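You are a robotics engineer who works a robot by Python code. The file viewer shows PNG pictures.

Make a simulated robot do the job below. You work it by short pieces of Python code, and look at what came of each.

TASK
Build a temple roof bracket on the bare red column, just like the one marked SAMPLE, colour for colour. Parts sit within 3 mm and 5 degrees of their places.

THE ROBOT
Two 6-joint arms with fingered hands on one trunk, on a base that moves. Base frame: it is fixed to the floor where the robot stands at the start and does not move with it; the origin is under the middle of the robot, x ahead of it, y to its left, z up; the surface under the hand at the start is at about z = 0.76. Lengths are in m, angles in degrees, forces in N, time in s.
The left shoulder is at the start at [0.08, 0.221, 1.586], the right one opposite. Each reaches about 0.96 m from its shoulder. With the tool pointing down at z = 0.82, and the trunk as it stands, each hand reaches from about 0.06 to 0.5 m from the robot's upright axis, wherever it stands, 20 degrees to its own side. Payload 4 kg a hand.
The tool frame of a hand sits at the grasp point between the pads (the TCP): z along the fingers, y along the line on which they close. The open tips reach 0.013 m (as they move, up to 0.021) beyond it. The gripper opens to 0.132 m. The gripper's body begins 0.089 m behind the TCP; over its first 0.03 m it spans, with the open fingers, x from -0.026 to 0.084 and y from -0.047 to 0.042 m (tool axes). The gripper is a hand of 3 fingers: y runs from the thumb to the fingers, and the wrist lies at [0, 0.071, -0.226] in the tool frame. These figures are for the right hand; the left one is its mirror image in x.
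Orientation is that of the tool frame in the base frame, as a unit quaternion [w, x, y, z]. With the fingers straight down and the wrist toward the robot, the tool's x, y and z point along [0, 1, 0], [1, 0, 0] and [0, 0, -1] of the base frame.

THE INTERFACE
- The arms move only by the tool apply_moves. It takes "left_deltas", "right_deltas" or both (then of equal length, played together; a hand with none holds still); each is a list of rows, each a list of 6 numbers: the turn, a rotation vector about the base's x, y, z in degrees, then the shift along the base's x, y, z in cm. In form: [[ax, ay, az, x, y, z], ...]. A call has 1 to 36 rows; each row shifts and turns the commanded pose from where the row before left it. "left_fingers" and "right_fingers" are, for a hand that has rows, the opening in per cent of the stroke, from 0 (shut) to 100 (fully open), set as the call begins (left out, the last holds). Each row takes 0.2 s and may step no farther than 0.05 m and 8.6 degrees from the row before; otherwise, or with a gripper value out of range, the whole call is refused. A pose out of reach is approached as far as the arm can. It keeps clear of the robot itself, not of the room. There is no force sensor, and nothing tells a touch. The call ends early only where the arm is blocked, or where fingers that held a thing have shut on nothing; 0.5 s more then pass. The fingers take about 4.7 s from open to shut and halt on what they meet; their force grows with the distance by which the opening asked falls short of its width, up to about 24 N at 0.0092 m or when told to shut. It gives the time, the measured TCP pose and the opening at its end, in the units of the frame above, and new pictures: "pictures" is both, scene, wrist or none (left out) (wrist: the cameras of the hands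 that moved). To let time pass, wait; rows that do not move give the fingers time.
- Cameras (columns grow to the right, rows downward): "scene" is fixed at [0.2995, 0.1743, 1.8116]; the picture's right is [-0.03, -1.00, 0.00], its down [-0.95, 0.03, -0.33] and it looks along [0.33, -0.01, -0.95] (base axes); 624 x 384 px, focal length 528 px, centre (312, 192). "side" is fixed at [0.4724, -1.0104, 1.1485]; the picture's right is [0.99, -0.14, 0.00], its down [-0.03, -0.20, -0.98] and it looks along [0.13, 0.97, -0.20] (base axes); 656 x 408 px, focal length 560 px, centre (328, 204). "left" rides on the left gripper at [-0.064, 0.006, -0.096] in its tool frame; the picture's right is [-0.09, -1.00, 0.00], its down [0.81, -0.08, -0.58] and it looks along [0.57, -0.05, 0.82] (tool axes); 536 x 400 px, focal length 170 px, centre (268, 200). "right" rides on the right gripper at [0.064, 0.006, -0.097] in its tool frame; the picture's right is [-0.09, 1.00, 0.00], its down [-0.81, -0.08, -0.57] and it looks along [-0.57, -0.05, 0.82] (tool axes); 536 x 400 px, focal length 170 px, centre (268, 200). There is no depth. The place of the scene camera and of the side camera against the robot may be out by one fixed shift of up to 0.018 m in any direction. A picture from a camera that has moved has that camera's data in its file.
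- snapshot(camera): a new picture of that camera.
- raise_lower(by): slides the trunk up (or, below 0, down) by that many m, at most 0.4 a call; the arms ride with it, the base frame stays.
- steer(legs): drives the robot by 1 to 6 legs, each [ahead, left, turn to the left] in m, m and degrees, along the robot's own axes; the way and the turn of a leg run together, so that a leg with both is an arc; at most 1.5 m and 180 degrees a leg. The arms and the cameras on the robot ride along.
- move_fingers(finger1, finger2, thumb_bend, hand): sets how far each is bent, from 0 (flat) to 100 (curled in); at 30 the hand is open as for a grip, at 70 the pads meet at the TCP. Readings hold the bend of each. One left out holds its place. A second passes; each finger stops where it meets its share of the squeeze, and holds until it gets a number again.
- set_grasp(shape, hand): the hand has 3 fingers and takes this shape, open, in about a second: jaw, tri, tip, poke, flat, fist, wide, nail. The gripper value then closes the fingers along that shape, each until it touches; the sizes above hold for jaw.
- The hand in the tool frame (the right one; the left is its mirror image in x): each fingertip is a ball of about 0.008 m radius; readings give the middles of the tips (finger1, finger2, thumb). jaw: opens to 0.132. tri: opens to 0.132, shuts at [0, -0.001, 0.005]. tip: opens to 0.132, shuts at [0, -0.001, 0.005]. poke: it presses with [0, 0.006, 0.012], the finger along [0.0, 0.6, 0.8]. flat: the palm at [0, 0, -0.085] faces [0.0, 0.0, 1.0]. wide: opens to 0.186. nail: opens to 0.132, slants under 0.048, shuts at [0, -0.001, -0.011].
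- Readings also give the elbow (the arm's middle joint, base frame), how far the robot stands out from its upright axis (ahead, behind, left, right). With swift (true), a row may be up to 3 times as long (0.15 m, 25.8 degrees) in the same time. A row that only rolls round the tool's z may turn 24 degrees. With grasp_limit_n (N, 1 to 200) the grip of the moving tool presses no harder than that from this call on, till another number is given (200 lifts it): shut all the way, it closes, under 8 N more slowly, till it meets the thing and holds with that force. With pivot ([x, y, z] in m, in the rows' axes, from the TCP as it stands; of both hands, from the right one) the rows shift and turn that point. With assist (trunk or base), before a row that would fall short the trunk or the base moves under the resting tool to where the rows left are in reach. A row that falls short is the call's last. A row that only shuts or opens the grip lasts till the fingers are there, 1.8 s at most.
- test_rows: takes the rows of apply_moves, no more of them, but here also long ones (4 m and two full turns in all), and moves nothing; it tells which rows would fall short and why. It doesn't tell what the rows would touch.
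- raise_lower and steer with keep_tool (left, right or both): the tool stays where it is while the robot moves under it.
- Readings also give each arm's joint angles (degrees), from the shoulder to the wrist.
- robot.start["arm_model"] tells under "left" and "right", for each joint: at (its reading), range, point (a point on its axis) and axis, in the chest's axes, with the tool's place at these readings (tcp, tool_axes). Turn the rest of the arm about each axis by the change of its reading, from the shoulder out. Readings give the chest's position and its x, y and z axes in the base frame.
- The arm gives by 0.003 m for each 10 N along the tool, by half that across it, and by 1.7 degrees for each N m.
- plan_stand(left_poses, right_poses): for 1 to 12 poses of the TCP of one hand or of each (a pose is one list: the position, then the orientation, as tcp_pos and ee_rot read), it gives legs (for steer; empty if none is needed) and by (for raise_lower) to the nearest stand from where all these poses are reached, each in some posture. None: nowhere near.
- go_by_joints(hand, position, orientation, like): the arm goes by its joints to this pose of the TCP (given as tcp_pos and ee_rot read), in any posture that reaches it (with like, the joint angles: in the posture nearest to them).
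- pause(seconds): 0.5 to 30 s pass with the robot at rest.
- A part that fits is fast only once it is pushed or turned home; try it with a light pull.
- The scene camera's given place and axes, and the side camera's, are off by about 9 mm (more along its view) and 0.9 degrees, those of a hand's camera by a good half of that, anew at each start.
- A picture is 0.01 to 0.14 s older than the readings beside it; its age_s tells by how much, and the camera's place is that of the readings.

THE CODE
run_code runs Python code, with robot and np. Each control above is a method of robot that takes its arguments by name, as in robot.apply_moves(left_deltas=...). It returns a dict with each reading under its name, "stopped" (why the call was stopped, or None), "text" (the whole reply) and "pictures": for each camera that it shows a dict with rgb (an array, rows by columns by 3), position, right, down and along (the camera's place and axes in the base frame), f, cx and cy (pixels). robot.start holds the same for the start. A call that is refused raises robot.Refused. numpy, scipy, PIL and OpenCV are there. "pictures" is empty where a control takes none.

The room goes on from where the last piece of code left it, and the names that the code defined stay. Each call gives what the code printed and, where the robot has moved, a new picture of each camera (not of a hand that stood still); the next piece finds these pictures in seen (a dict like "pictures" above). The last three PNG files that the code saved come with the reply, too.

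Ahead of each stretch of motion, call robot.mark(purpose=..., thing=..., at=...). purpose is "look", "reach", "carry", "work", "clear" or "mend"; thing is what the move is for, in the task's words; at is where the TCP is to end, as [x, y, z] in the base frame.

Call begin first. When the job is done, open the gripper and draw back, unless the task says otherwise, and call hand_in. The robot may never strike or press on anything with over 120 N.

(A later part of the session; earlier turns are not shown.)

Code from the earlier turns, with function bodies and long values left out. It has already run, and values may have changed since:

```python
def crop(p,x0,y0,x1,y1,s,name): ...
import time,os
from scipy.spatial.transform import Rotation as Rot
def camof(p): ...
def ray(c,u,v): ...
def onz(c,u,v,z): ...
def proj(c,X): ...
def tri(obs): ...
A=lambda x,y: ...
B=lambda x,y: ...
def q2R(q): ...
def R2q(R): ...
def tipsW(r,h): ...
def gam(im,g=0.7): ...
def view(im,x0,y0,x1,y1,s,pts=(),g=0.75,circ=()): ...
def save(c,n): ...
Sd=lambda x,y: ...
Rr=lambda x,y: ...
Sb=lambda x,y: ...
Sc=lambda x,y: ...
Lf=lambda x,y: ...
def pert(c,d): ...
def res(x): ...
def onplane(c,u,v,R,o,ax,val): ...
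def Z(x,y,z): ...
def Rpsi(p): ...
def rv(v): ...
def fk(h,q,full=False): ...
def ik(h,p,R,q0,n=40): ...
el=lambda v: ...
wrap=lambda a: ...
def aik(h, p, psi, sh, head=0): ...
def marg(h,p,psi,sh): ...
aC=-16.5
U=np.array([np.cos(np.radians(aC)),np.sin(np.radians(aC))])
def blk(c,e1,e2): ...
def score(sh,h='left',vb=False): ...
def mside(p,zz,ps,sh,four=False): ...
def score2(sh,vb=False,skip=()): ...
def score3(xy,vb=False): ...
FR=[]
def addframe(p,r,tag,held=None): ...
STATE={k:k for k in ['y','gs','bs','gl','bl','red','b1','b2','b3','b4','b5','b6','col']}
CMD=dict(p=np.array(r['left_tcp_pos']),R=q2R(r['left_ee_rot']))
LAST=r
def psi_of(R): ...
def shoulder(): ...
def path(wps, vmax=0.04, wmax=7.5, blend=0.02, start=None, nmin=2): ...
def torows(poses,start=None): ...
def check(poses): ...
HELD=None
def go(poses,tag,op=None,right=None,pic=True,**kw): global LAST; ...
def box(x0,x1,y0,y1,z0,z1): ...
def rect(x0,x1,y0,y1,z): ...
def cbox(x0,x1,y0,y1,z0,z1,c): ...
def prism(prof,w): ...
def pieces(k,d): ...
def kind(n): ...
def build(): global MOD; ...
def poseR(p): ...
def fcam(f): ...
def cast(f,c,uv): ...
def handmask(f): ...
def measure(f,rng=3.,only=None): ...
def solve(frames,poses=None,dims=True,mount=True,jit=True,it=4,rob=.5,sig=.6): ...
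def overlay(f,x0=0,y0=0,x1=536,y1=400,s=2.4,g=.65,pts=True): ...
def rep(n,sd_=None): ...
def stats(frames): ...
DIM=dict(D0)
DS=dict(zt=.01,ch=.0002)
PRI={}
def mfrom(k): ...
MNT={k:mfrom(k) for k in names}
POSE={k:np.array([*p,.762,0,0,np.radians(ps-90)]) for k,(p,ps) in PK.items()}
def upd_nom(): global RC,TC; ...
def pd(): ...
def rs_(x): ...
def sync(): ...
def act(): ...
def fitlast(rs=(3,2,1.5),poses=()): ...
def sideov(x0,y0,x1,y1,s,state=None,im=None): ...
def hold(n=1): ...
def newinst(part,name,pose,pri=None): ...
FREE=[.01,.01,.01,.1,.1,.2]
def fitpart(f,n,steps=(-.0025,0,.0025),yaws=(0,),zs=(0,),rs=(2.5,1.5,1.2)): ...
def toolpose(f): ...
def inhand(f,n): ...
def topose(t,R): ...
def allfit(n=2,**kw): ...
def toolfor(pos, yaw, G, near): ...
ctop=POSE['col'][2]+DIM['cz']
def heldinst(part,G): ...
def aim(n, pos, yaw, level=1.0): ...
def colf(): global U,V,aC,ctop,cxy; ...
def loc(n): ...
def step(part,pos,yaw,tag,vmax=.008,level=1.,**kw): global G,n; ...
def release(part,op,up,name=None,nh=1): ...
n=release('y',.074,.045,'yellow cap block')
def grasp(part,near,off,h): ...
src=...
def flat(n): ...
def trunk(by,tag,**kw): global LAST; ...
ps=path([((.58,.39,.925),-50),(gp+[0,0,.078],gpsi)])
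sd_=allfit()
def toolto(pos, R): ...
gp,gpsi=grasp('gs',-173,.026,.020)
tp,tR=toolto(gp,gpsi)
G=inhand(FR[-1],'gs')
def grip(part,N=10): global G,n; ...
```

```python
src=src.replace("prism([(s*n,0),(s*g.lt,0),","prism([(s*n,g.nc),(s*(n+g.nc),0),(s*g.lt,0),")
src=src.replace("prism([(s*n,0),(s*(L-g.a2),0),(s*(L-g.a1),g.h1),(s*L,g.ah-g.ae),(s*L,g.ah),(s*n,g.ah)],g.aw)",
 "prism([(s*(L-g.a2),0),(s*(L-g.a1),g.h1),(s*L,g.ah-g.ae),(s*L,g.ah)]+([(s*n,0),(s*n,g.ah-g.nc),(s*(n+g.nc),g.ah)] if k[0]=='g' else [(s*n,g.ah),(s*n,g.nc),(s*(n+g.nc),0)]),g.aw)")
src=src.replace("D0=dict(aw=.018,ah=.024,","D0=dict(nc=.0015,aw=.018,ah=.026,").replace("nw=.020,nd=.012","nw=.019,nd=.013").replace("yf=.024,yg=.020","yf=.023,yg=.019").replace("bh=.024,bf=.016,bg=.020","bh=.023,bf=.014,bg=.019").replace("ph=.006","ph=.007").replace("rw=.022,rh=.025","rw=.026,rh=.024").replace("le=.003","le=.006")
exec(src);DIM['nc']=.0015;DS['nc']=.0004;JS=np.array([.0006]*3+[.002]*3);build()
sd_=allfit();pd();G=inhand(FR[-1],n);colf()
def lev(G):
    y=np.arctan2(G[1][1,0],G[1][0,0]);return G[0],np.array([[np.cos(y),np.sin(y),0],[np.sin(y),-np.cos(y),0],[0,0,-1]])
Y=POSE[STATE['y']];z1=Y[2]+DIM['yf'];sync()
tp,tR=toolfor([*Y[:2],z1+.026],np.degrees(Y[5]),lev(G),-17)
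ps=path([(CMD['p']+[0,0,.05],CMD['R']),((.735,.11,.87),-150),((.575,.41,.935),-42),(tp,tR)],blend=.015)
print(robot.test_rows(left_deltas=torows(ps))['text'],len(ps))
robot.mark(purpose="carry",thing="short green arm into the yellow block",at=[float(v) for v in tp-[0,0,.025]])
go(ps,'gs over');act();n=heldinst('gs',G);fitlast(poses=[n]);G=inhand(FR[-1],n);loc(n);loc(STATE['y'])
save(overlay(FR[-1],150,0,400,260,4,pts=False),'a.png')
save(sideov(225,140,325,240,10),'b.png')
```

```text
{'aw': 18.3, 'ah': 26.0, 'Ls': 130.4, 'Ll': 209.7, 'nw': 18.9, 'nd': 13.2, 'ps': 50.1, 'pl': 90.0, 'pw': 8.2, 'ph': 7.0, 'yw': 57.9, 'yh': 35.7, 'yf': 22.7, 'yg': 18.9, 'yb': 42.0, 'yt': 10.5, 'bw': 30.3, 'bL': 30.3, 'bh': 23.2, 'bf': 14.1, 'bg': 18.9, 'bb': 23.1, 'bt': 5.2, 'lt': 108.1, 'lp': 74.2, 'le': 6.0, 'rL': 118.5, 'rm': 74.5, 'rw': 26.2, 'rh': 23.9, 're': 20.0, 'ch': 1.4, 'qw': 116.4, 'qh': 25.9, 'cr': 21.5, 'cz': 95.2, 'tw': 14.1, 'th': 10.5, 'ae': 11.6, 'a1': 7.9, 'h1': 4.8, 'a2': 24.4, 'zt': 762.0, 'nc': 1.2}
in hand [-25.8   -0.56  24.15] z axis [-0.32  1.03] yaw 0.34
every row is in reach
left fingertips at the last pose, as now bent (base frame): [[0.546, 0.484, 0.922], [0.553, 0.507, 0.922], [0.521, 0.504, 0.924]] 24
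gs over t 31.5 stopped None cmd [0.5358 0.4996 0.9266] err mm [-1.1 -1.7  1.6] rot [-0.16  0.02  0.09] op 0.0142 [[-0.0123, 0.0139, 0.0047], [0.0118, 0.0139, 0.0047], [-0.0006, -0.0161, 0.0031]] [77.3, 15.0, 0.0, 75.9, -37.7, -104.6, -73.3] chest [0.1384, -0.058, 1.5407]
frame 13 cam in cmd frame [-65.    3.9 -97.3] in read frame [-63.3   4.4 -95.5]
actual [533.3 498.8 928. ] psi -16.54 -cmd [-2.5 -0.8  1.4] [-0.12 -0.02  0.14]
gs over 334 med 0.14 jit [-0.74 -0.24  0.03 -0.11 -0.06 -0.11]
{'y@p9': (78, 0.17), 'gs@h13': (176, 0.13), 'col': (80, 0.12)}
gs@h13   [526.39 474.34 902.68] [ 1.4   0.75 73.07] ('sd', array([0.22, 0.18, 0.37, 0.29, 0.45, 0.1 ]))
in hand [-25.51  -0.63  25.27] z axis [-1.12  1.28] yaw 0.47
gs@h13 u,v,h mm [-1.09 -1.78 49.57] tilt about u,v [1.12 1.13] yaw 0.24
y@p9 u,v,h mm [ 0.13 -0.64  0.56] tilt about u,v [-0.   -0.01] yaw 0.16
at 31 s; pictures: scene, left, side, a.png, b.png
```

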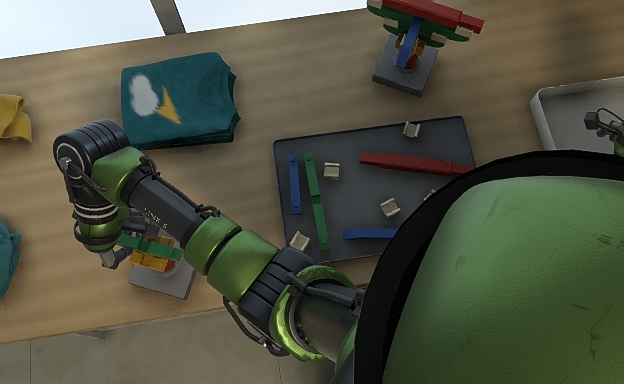

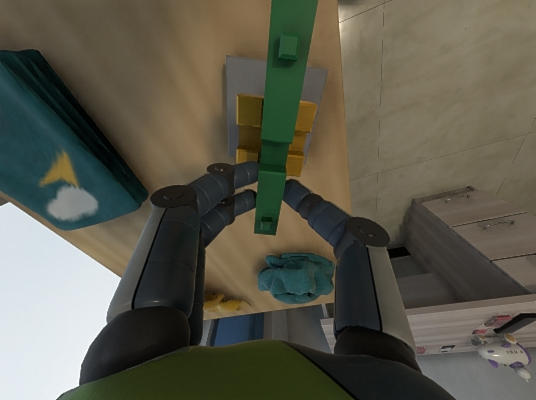

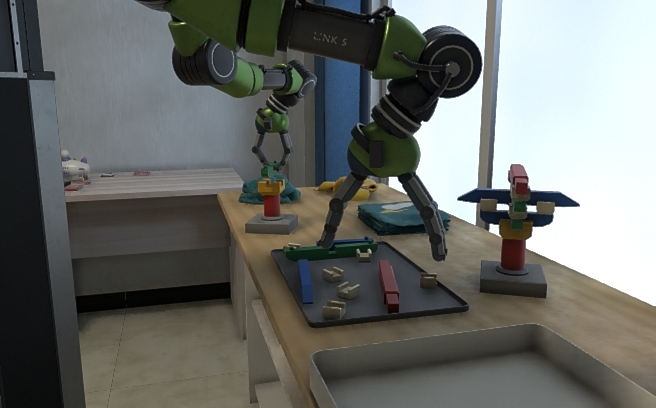

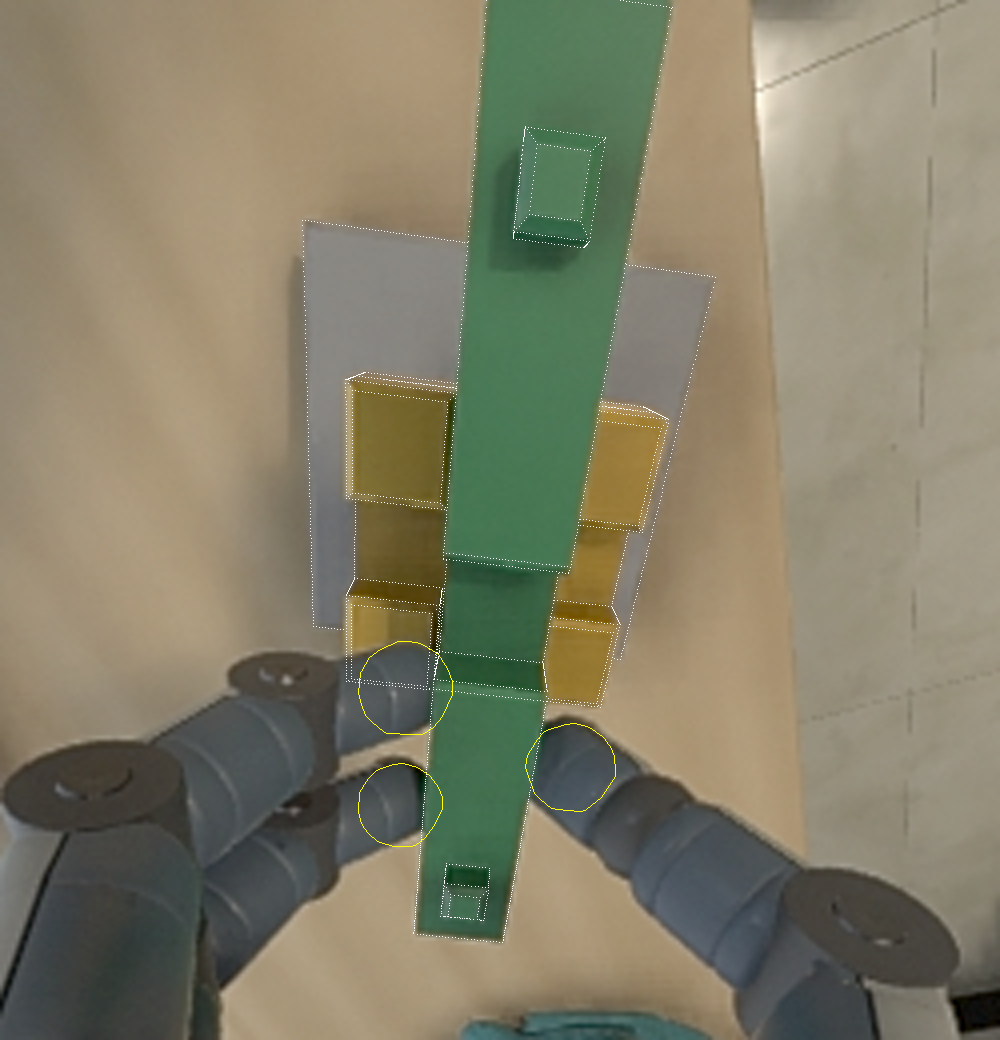

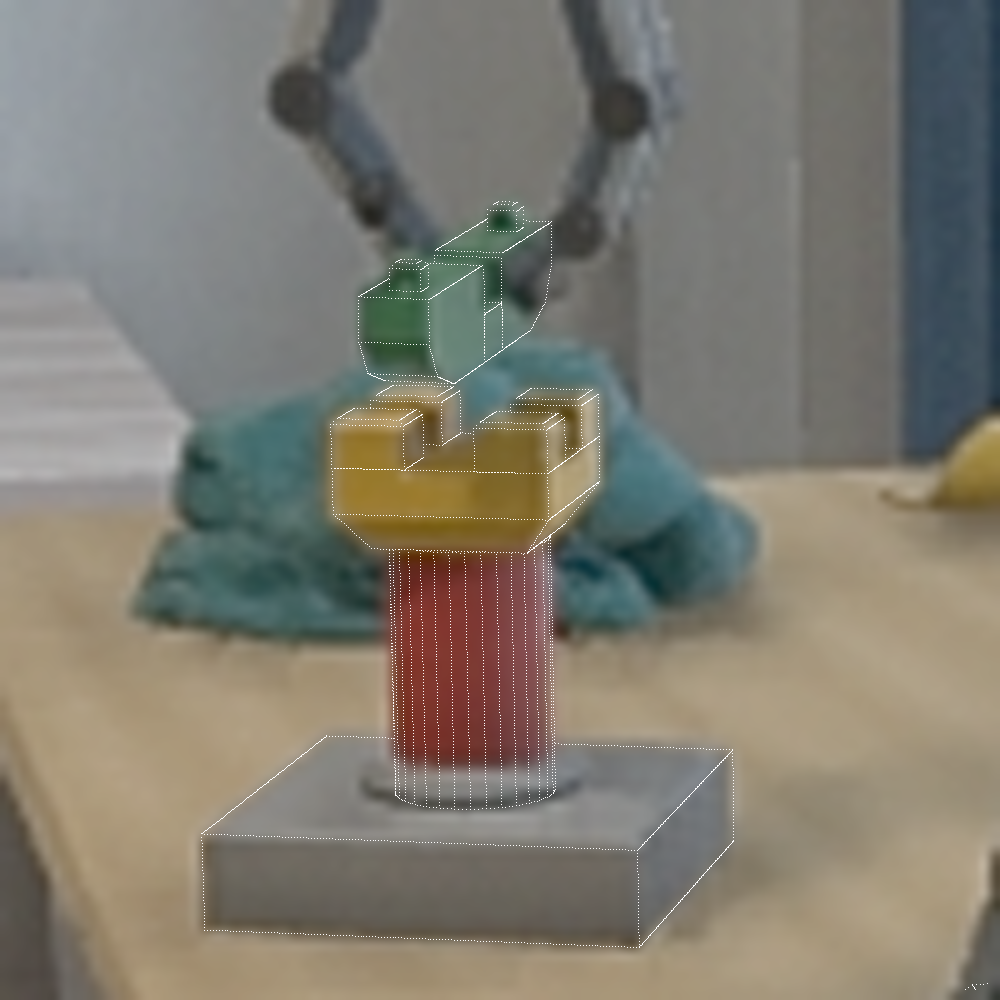

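```python
sd_=allfit(1);loc(n);loc(STATE['y']);Y=POSE[STATE['y']];z1=Y[2]+DIM['yf'];print((z1-ctop)*1e3)
step('gs',[*Y[:2],z1+.0135],np.degrees(Y[5]),'gs mouth',level=.8)
```

```text
gs@h13 u,v,h mm [-1.09 -1.51 49.62] tilt about u,v [0.99 1.17] yaw 0.28
y@p9 u,v,h mm [ 0.12 -0.34  0.53] tilt about u,v [-0.02  0.  ] yaw 0.18
23.253608383159595
gs mouth t 32.4 stopped None cmd [0.5346 0.5    0.9148] err mm [2.7 0.7 0.3] rot [0.1  0.18 0.13] op 0.0141 [[-0.0123, 0.0139, 0.0047], [0.0118, 0.0139, 0.0047], [-0.0006, -0.0161, 0.0031]] [77.6, 16.1, 0.0, 72.1, -36.6, -102.7, -72.3] chest [0.1384, -0.0577, 1.5407]
frame 14 cam in cmd frame [-62.2   8.8 -95.1] in read frame [-63.6   5.9 -94.9]
actual [537.  500.6 914.1] psi -16.48 -cmd [ 2.4  0.6 -0.7] [-0.02  0.3   0.16]
gs mouth 358 med 0.13 jit [ 0.06  0.35  0.   -0.08 -0.06 -0.06]
{'y@p9': (102, 0.17), 'gs@h14': (176, 0.13), 'col': (80, 0.11)}
gs@h14   [529.18 476.22 889.64] [-0.27  0.04 73.  ] ('sd', array([0.21, 0.15, 0.34, 0.29, 0.45, 0.1 ]))
in hand [-25.66  -0.91  25.13] z axis [-0.66  0.74] yaw 0.54
gs@h14 u,v,h mm [ 1.21  1.05 36.53] tilt about u,v [-0.27 -0.04] yaw 0.18
at 32 s; pictures: scene, left, side
```

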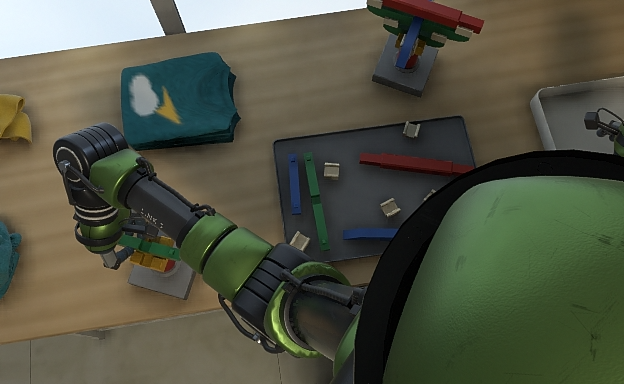

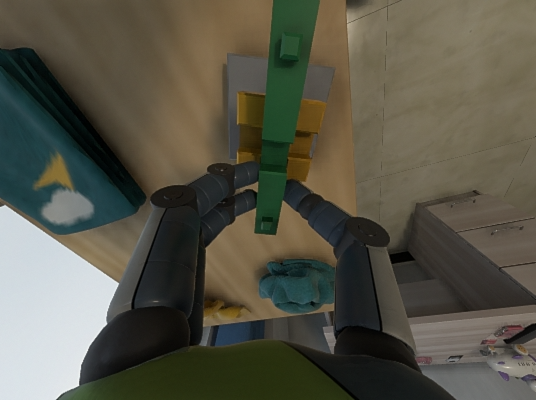

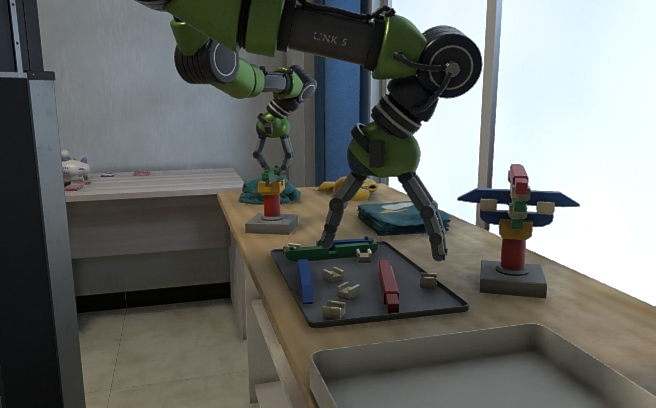

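```python
def step(part,pos,yaw,tag,vmax=.006,level=1.,first=.4,**kw):
    global G,n
    tp,tR=aim(STATE[part],pos,yaw,level)
    mid=tp.copy();mid[2]=CMD['p'][2]+first*(tp[2]-CMD['p'][2])
    k=max(1,int(np.ceil(np.linalg.norm(mid-CMD['p'])/vmax)))
    ps=(path([(mid,tR)],vmax=vmax*1.5,blend=0) if k>1 else [(mid,tR)])
    k=max(1,int(np.ceil(abs(tp[2]-mid[2])/vmax)));ps+=[(mid+(tp-mid)*(i+1)/k,tR) for i in range(k)]
    r=go(ps,tag,**kw);act();n=heldinst(part,G);fitlast(poses=[n]);G=inhand(FR[-1],n);loc(n)
step('gs',[*Y[:2],z1+.005],np.degrees(Y[5]),'gs in',level=0,first=.05,vmax=.003)
save(overlay(FR[-1],180,40,380,250,5,pts=False),'a.png')
```

```text
gs in t 33.6 stopped None cmd [0.5355 0.4996 0.9058] err mm [0.4 1.5 0.9] rot [ 0.12 -0.11 -0.03] op 0.0141 [[-0.0123, 0.0139, 0.0047], [0.0118, 0.0139, 0.0047], [-0.0006, -0.0161, 0.0031]] [77.7, 16.2, 0.0, 70.7, -36.4, -101.5, -71.5] chest [0.1385, -0.0578, 1.5407]
frame 15 cam in cmd frame [-62.8   4.1 -96.8] in read frame [-64.1   4.3 -96. ]
actual [534.2 501.  906.8] psi -16.53 -cmd [-1.3  1.4  1. ] [-0.01 -0.06 -0.06]
gs in 366 med 0.14 jit [-1.26 -0.47  0.53 -0.09 -0.09 -0.07]
{'y@p9': (110, 0.17), 'gs@h15': (173, 0.13), 'col': (83, 0.14)}
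gs@h15   [527.73 475.93 881.49] [-0.38 -0.25 72.93] ('sd', array([0.2 , 0.15, 0.33, 0.29, 0.44, 0.1 ]))
in hand [-25.7   -0.89  25.09] z axis [-0.61  0.52] yaw 0.54
gs@h15 u,v,h mm [-0.08  0.34 28.38] tilt about u,v [-0.29 -0.35] yaw 0.11
at 34 s; pictures: scene, left, side, a.png
```

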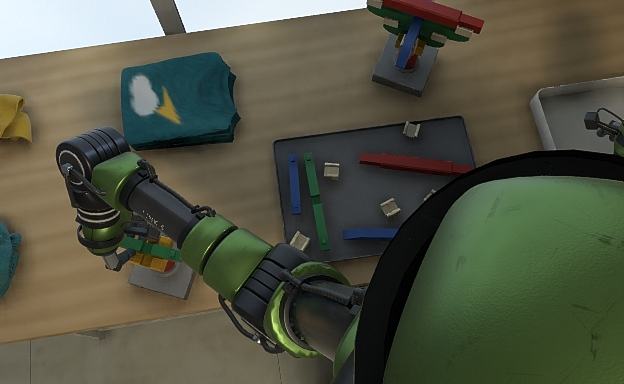

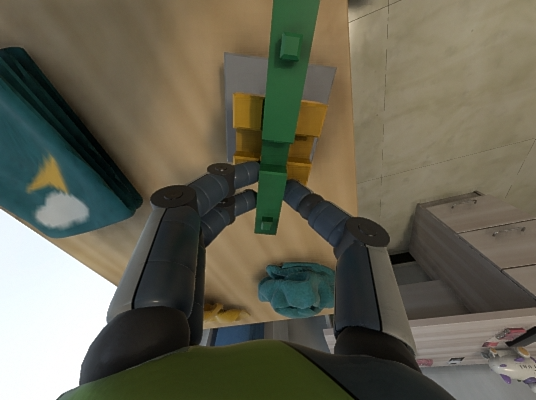

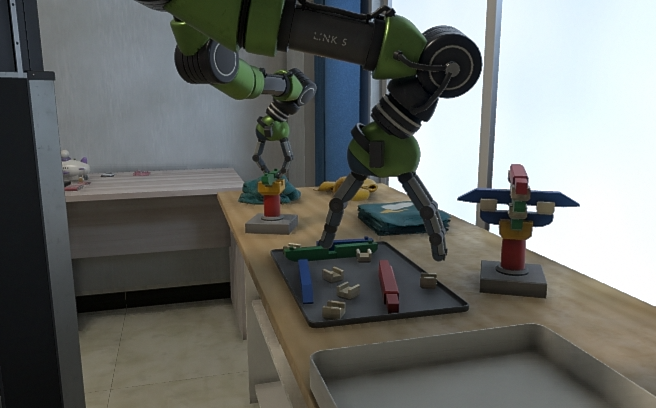

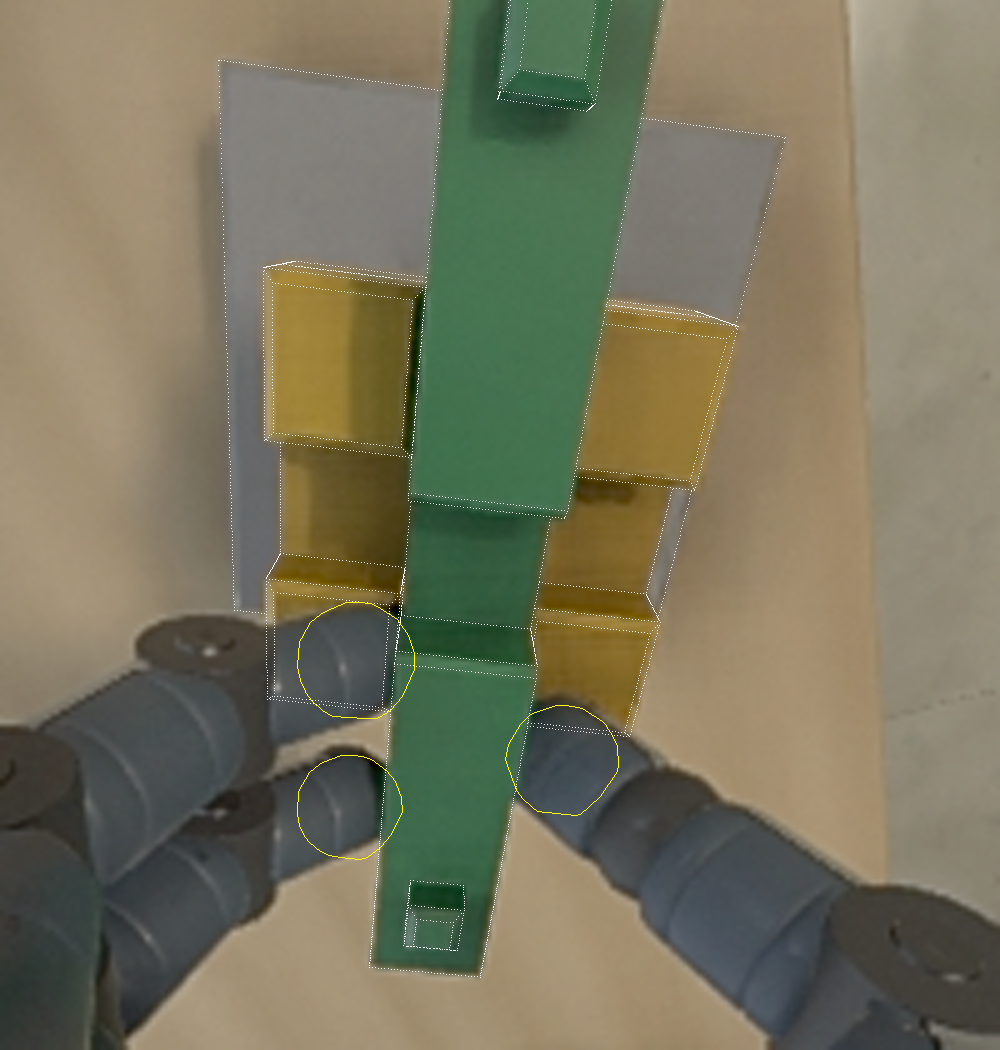

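```python
step('gs',[*Y[:2],z1+.0011],np.degrees(Y[5]),'gs seat',level=0,first=.4,vmax=.003)
n=release('gs',.028,.035,'short green arm');POSE[n][2:5]=[z1,0,0]
fitlast(poses=[n]);loc(n);flat(n);sd_=allfit(1);loc(n);loc(STATE['y'])
save(overlay(FR[-1],180,20,380,230,5,pts=False),'a.png')
for k in ['bs','gl','b2']:rep(k)
```

```text
gs seat t 34.2 stopped None cmd [0.5342 0.5003 0.9027] err mm [ 1.4 -0.3  1.4] rot [ 0.21  0.01 -0.04] op 0.0143 [[-0.0123, 0.0139, 0.0047], [0.0118, 0.0139, 0.0047], [-0.0006, -0.0161, 0.0031]] [77.7, 16.1, 0.0, 70.6, -36.5, -101.2, -71.3] chest [0.1388, -0.0573, 1.5409]
frame 16 cam in cmd frame [-63.7   5.4 -97.7] in read frame [-63.5   3.8 -96.6]
actual [533.6 501.  905. ] psi -16.48 -cmd [-0.6  0.7  2.2] [ 0.31  0.1  -0.01]
gs seat 366 med 0.13 jit [-1.33 -0.42 -0.25  0.   -0.14 -0.03]
{'y@p9': (108, 0.21), 'gs@h16': (174, 0.12), 'col': (84, 0.1)}
gs@h16   [527.26 475.4  880.31] [-0.29 -0.3  73.06] ('sd', array([0.2 , 0.15, 0.32, 0.29, 0.45, 0.1 ]))
in hand [-25.71  -0.74  24.95] z axis [-0.52  0.34] yaw 0.4
gs@h16 u,v,h mm [-0.38 -0.3  27.2 ] tilt about u,v [-0.19 -0.38] yaw 0.25
open t 35.9 stopped None cmd [0.5336 0.501  0.905 ] err mm [ 1.  -0.7 -1.1] rot [-0.19 -0.15 -0.1 ] op 0.0295 [[-0.0123, 0.0188, 0.0031], [0.0117, 0.0169, 0.0029], [-0.0005, -0.0206, 0.0021]] [77.8, 16.2, 0.0, 70.1, -36.5, -101.1, -71.2] chest [0.1384, -0.0574, 1.5406]
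above gs t 37.2 stopped None cmd [0.5336 0.501  0.94  ] err mm [ 2.4 -2.2 -4.1] rot [-0.19 -0.15 -0.03] op 0.0278 [[-0.0128, 0.0216, 0.0045], [0.0116, 0.0225, 0.0047], [0.0, -0.0225, 0.0043]] [77.7, 15.4, 0.0, 76.9, -37.2, -105.8, -74.8] chest [0.139, -0.0564, 1.5415]
frame 17 cam in cmd frame [-63.6   7.8 -93.1] in read frame [-62.5   5.2 -97. ]
actual [535.8 500.  937. ] psi -16.55 -cmd [ 2.2 -1.  -3. ] [-0.25 -0.13 -0.08]
above gs 331 med 0.17 jit [ 0.14 -0.52  0.46  0.01 -0.    0.02]
{'y@p9': (89, 0.21), 'gs@p17': (153, 0.17), 'col': (89, 0.13)}
gs@p17   [528.12 475.72 875.35] [ 0.34 -0.61 74.24] ('sd', array([0.3 , 0.18, 0.46, 0.53, 0.68, 0.11]))
gs@p17 u,v,h mm [ 0.36  0.26 22.24] tilt about u,v [ 0.5  -0.48] yaw 1.42
gs@p17 u,v,h mm [ 0.27  0.24 22.24] tilt about u,v [ 0.01 -0.01] yaw 1.44
y@p9 u,v,h mm [ 0.21 -0.32  0.49] tilt about u,v [-0.05 -0.01] yaw 0.25
bs       [682.4  220.37 761.88] [ 0.   -0.    2.48] 
gl       [645.09 177.07 761.88] [ 0.   -0.    8.13] 
b2       [560.64 211.77 761.88] [  0.     0.   -33.42]
at 37 s; pictures: scene, left, side, a.png
```

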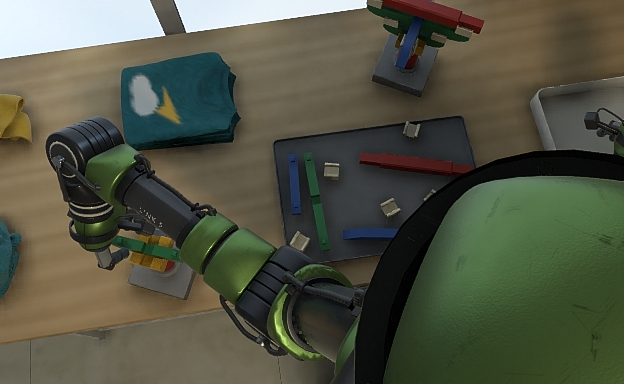

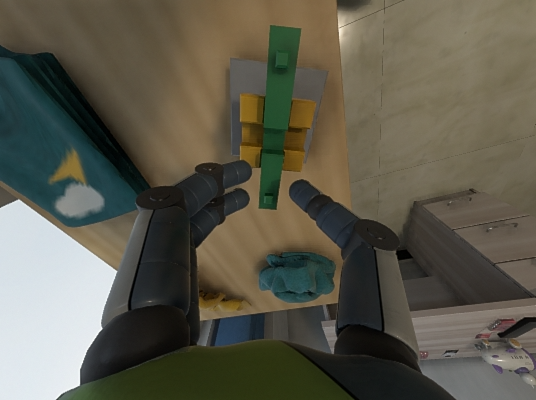

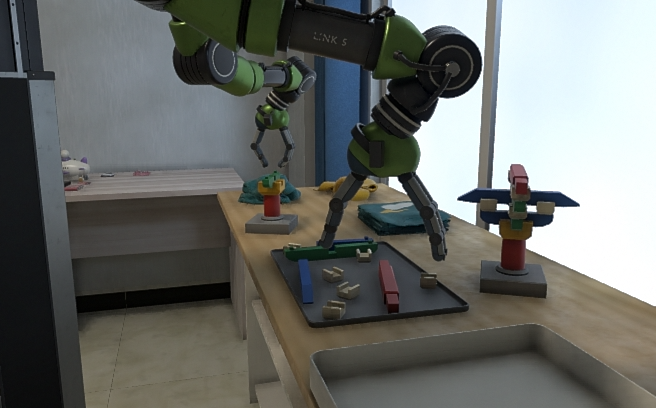

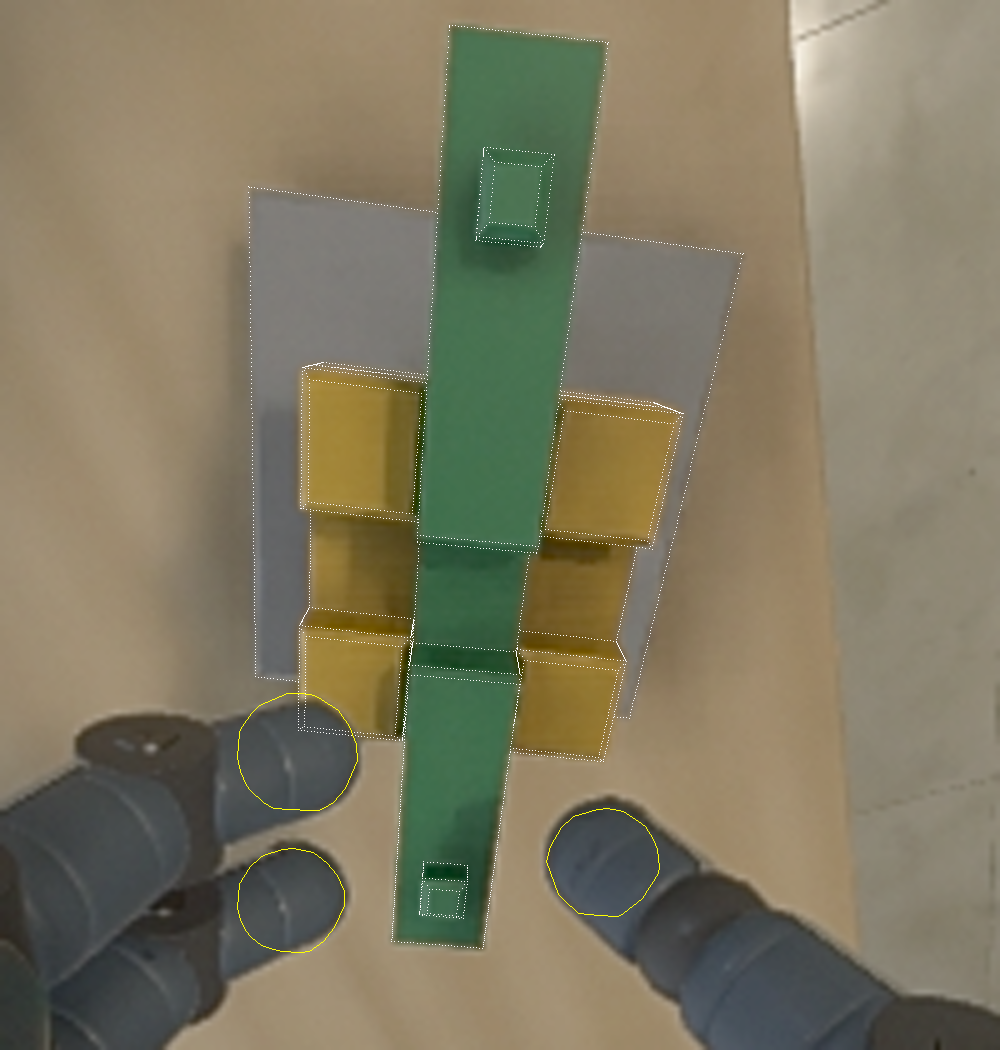

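```python
def toolpt(f,u,v,x):
    t,R=toolpose(f);return onplane(fcam(f),u,v,R,t,0,x)*1e3
a=view(FR[17]['rgb'],125,140,415,260,4.4);b=view(FR[13]['rgb'],125,140,415,260,4.4)
save(np.vstack([a,b]),'a.png')
print(toolpt(FR[17],210,168.5,-.021),toolpt(FR[17],158,197.5,-.023),FR[17]['tips'][0]*1e3)
print(toolpt(FR[13],220.5,168.7,-.021),toolpt(FR[13],173,195,-.023),FR[13]['tips'][0]*1e3)
print(toolpt(FR[17],377,233,-.011),toolpt(FR[13],369,231,-.011))
save(view(seen['side']['rgb'],240,110,310,200,12),'b.png')
```

```text
[-21.      35.4118 -12.8526] [-23.      45.5226 -46.1045] [-12.8  21.6   4.5]
[-21.      29.8587 -11.8796] [-23.      40.9953 -43.6316] [-12.3  13.9   4.7]
[-11.     -49.1812 -43.4334] [-11.     -45.7922 -42.5029]
at 37 s; pictures: a.png, b.png
```

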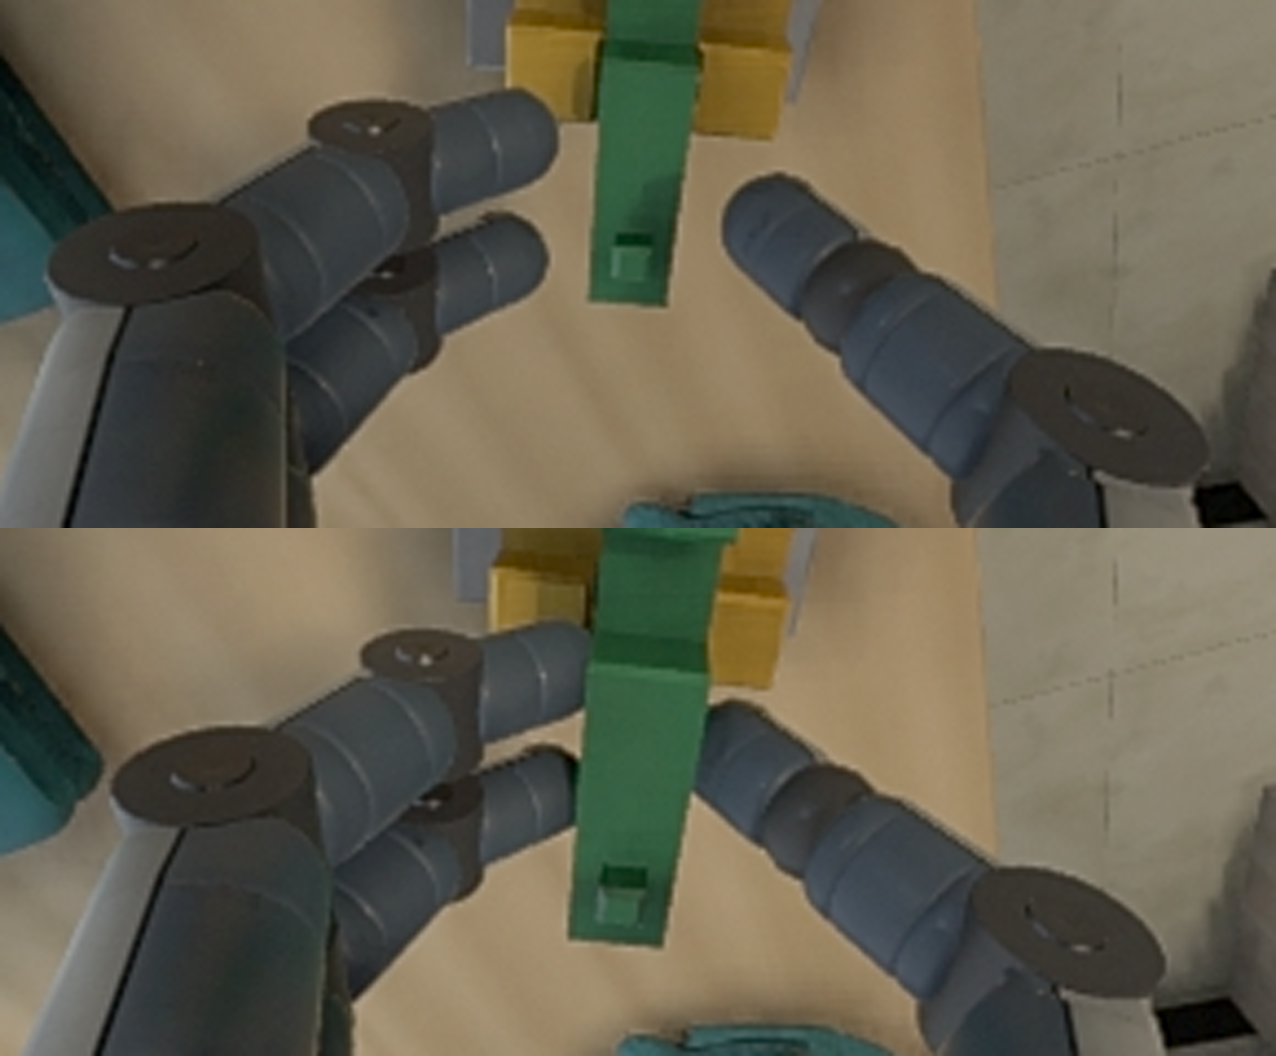

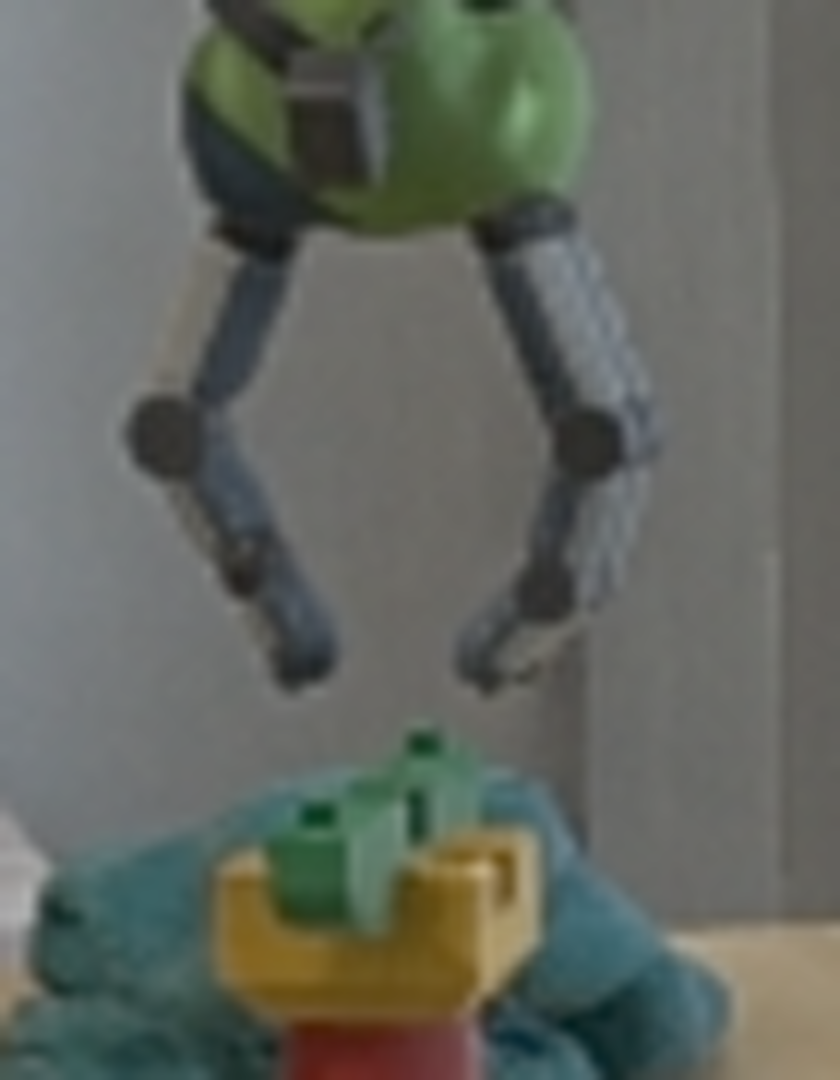

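```python
src=src.replace("[.042,.058,.059]),np.interp(a,[.008,.046,.074],[-.037,-.045,-.045])","[.040,.058,.059]),np.interp(a,[.008,.046,.074],[-.043,-.045,-.045])").replace("[.014,.006,-.004]","[.016,.008,-.004]")
exec(src);JS=np.array([.0007]*3+[.002]*3)
_go=go
def go(poses,tag,pic=True,**kw):
    r=_go(poses,tag,pic=False,**kw)
    if pic:
        time.sleep(.8);s=robot.snapshot(camera='left');f=addframe(s['pictures']['left'],r,tag,HELD);f['cmd']=dict(CMD);print('frame',len(FR)-1)
    return r
def Rt(psi,th=0): return Rpsi(psi)@rv([-np.radians(th),0,0])
gp,gpsi=grasp('bs',-87,-.046,.0195);gR=Rt(gpsi,5);print(gp,gpsi)
colf();sync()
for z in (.90,.93,.95): print(aik('left',np.array([*(cxy-.046*U),z]),Rt(aC-90,5),shoulder(),-26)['q'])
ps=path([((.565,.43,.94),Rt(-35,1)),(gp+[-.004,.012,.06],gR),(gp+[0,0,.028],gR)],blend=.012)
print(robot.test_rows(left_deltas=torows(ps+[(gp,gR),(np.array([*(cxy-.046*U),.94]),Rt(aC-90,5)),(np.array([*(cxy-.046*U),.90]),Rt(aC-90,5))]))['text'])
robot.mark(purpose="reach",thing="short blue arm",at=[float(v) for v in gp])
go(ps,'hover bs',op=.024);act();fitlast();G=inhand(FR[-1],'bs');print((toolpose(FR[-1])[0]-gp)*1e3)
save(overlay(FR[-1],120,0,420,300,4,pts=False),'a.png')
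```

```text
[0.6364 0.2184 0.7859] -87.51723352604569
[  89.4169   -1.3858    0.       91.633    -6.5193  -56.0152 -168.5838]
[  89.4169   -1.6539    0.       96.9294   -6.1785  -61.0126 -169.2356]
[  89.4169   -1.6093    0.      100.2121   -5.9961  -64.321  -169.6328]
every row is in reach
left fingertips at the last pose, as now bent (base frame): [[0.466, 0.472, 0.897], [0.488, 0.464, 0.897], [0.49, 0.51, 0.894]]
hover bs t 40.2 stopped None cmd [0.6364 0.2184 0.8139] err mm [ 1.8 -1.3 -0.3] rot [-0.05  0.23  0.14] op 0.024 [[-0.0124, 0.0198, 0.0049], [0.0119, 0.0203, 0.005], [-0.0007, -0.0206, 0.0039]] [36.1, -2.9, 0.0, 78.9, -36.1, -74.3, -88.1] chest [0.137, -0.0589, 1.5404]
frame 18
actual [638.4 217.9 812.5] psi -87.27 -cmd [ 1.9 -0.5 -1.4] [-0.    0.32  0.21]
hover bs 827 med 0.13 jit [-0.27 -0.63  0.12 -0.02 -0.09 -0.07]
{'bs': (129, 0.12), 'gl': (187, 0.14), 'bl': (113, 0.1), 'red': (164, 0.11), 'b2': (87, 0.12), 'b3': (94, 0.15), 'b4': (53, 0.19)}
in hand [44.72 -5.35 49.73] z axis [-0.29  5.09] yaw 0.25
[ 1.5877 -1.0227 26.2326]
at 40 s; pictures: scene, left, side, a.png
```

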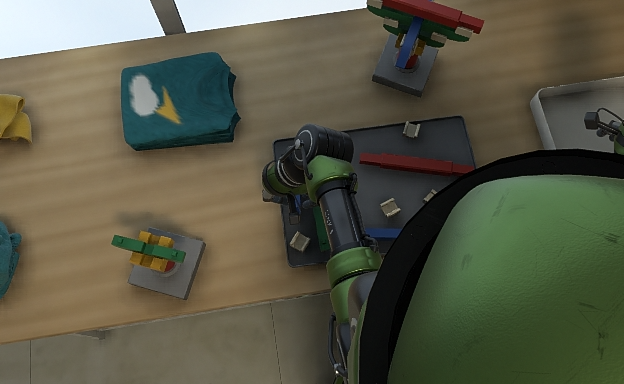

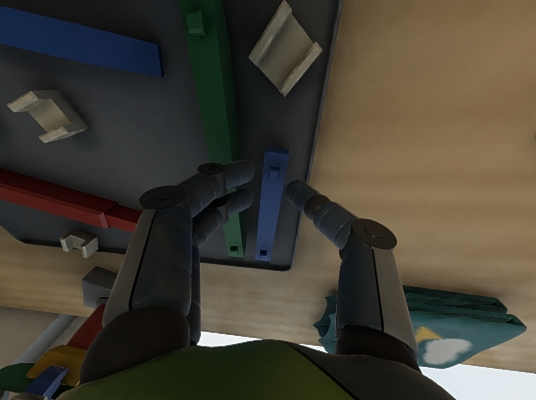

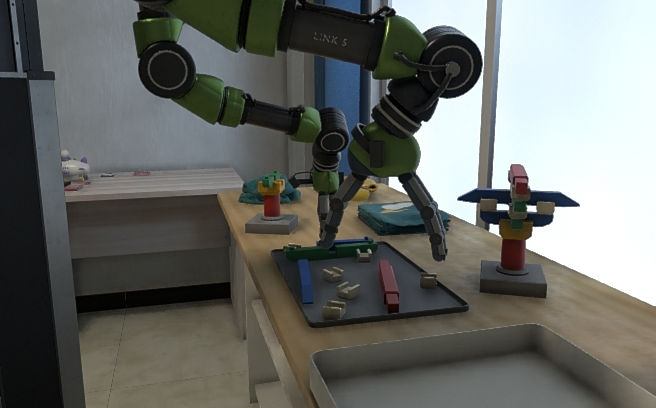

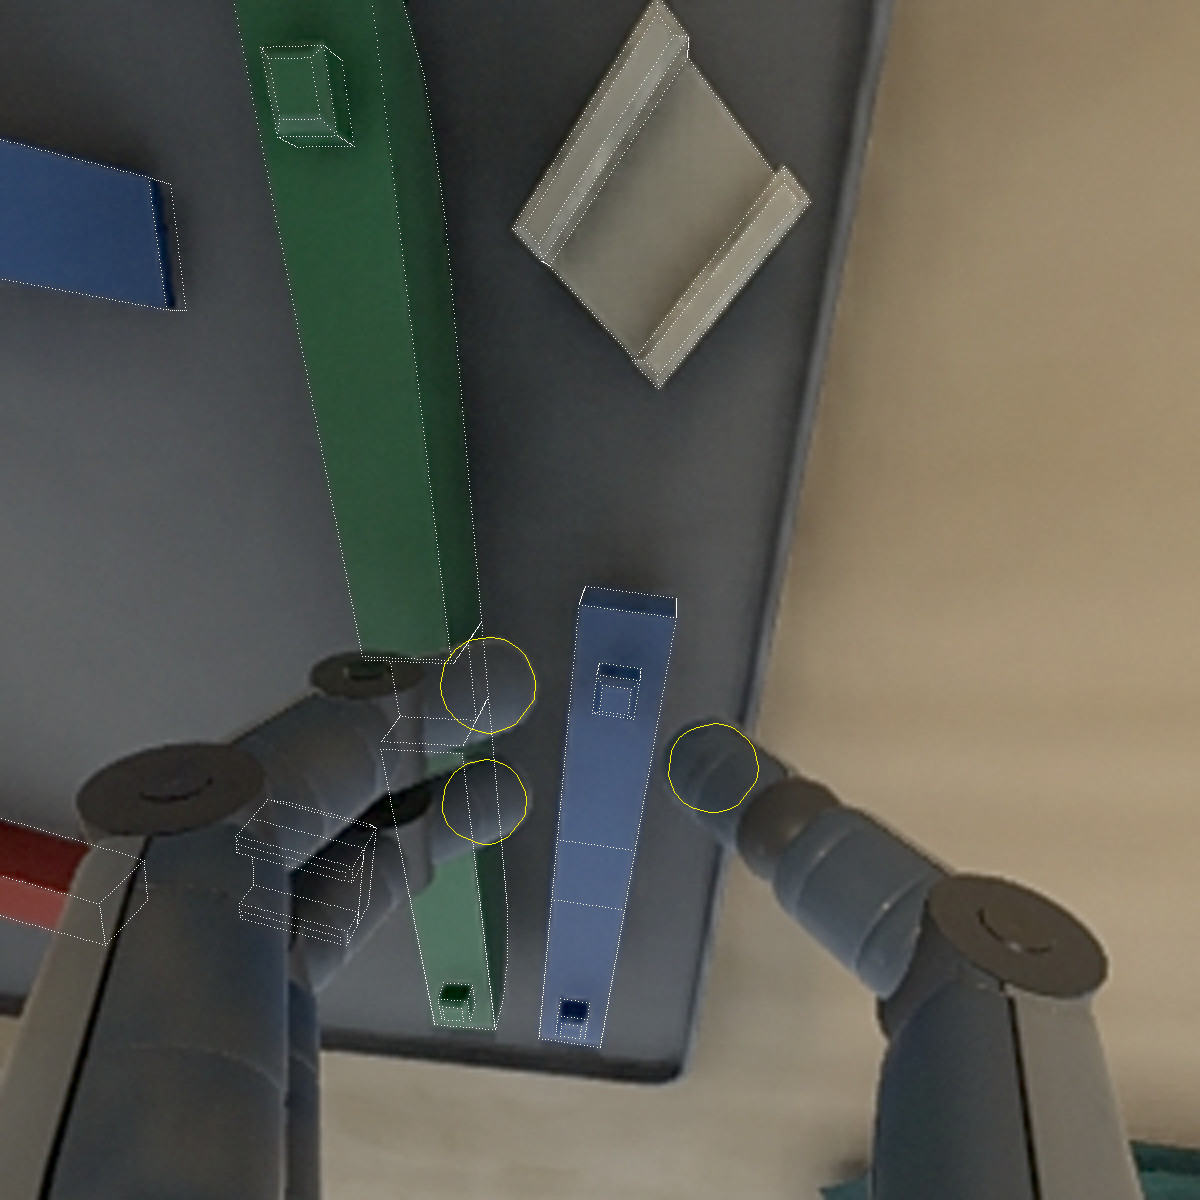

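```python
def descend(part,gp,gR,gain=.6):
    t,R=toolpose(FR[-1]);tgt=gp.copy();tgt[:2]=t[:2]+gain*(gp[:2]-t[:2])
    tp,tR=toolto(tgt,rv(gain*Rot.from_matrix(gR@R.T).as_rotvec())@R)
    go(path([(tp+[0,0,.6*(CMD['p'][2]-tp[2])],tR),(tp,tR)],vmax=.012,blend=.003),'at '+part);act();fitlast();inhand(FR[-1],STATE[part]);print('off',(toolpose(FR[-1])[0]-gp)*1e3)
descend('bs',gp+[0,.0003,0],gR)
save(overlay(FR[-1],150,80,400,300,4.8,pts=False),'a.png')
```

```text
at bs t 41.5 stopped None cmd [0.6374 0.2187 0.7863] err mm [-2.5  1.2  1.4] rot [-0.44 -0.52 -0.48] op 0.024 [[-0.0124, 0.0198, 0.0049], [0.0119, 0.0203, 0.005], [-0.0007, -0.0206, 0.0039]] [36.7, -2.1, 0.0, 73.6, -36.8, -69.6, -85.9] chest [0.1369, -0.0589, 1.5404]
frame 19
actual [634.5 219.3 787.5] psi -87.77 -cmd [-2.9  0.6  1.3] [-0.18 -0.49 -0.3 ]
at bs 925 med 0.16 jit [ 0.08  0.09  0.56  0.12 -0.14 -0.06]
{'bs': (139, 0.14), 'gl': (219, 0.22), 'bl': (83, 0.11), 'red': (150, 0.14), 'b2': (218, 0.12), 'b3': (63, 0.15), 'b4': (53, 0.24)}
in hand [47.59 -1.81 25.29] z axis [0.24 5.28] yaw -0.28
off [-1.7229  0.3699  1.1552]
at 41 s; pictures: scene, left, side, a.png
```

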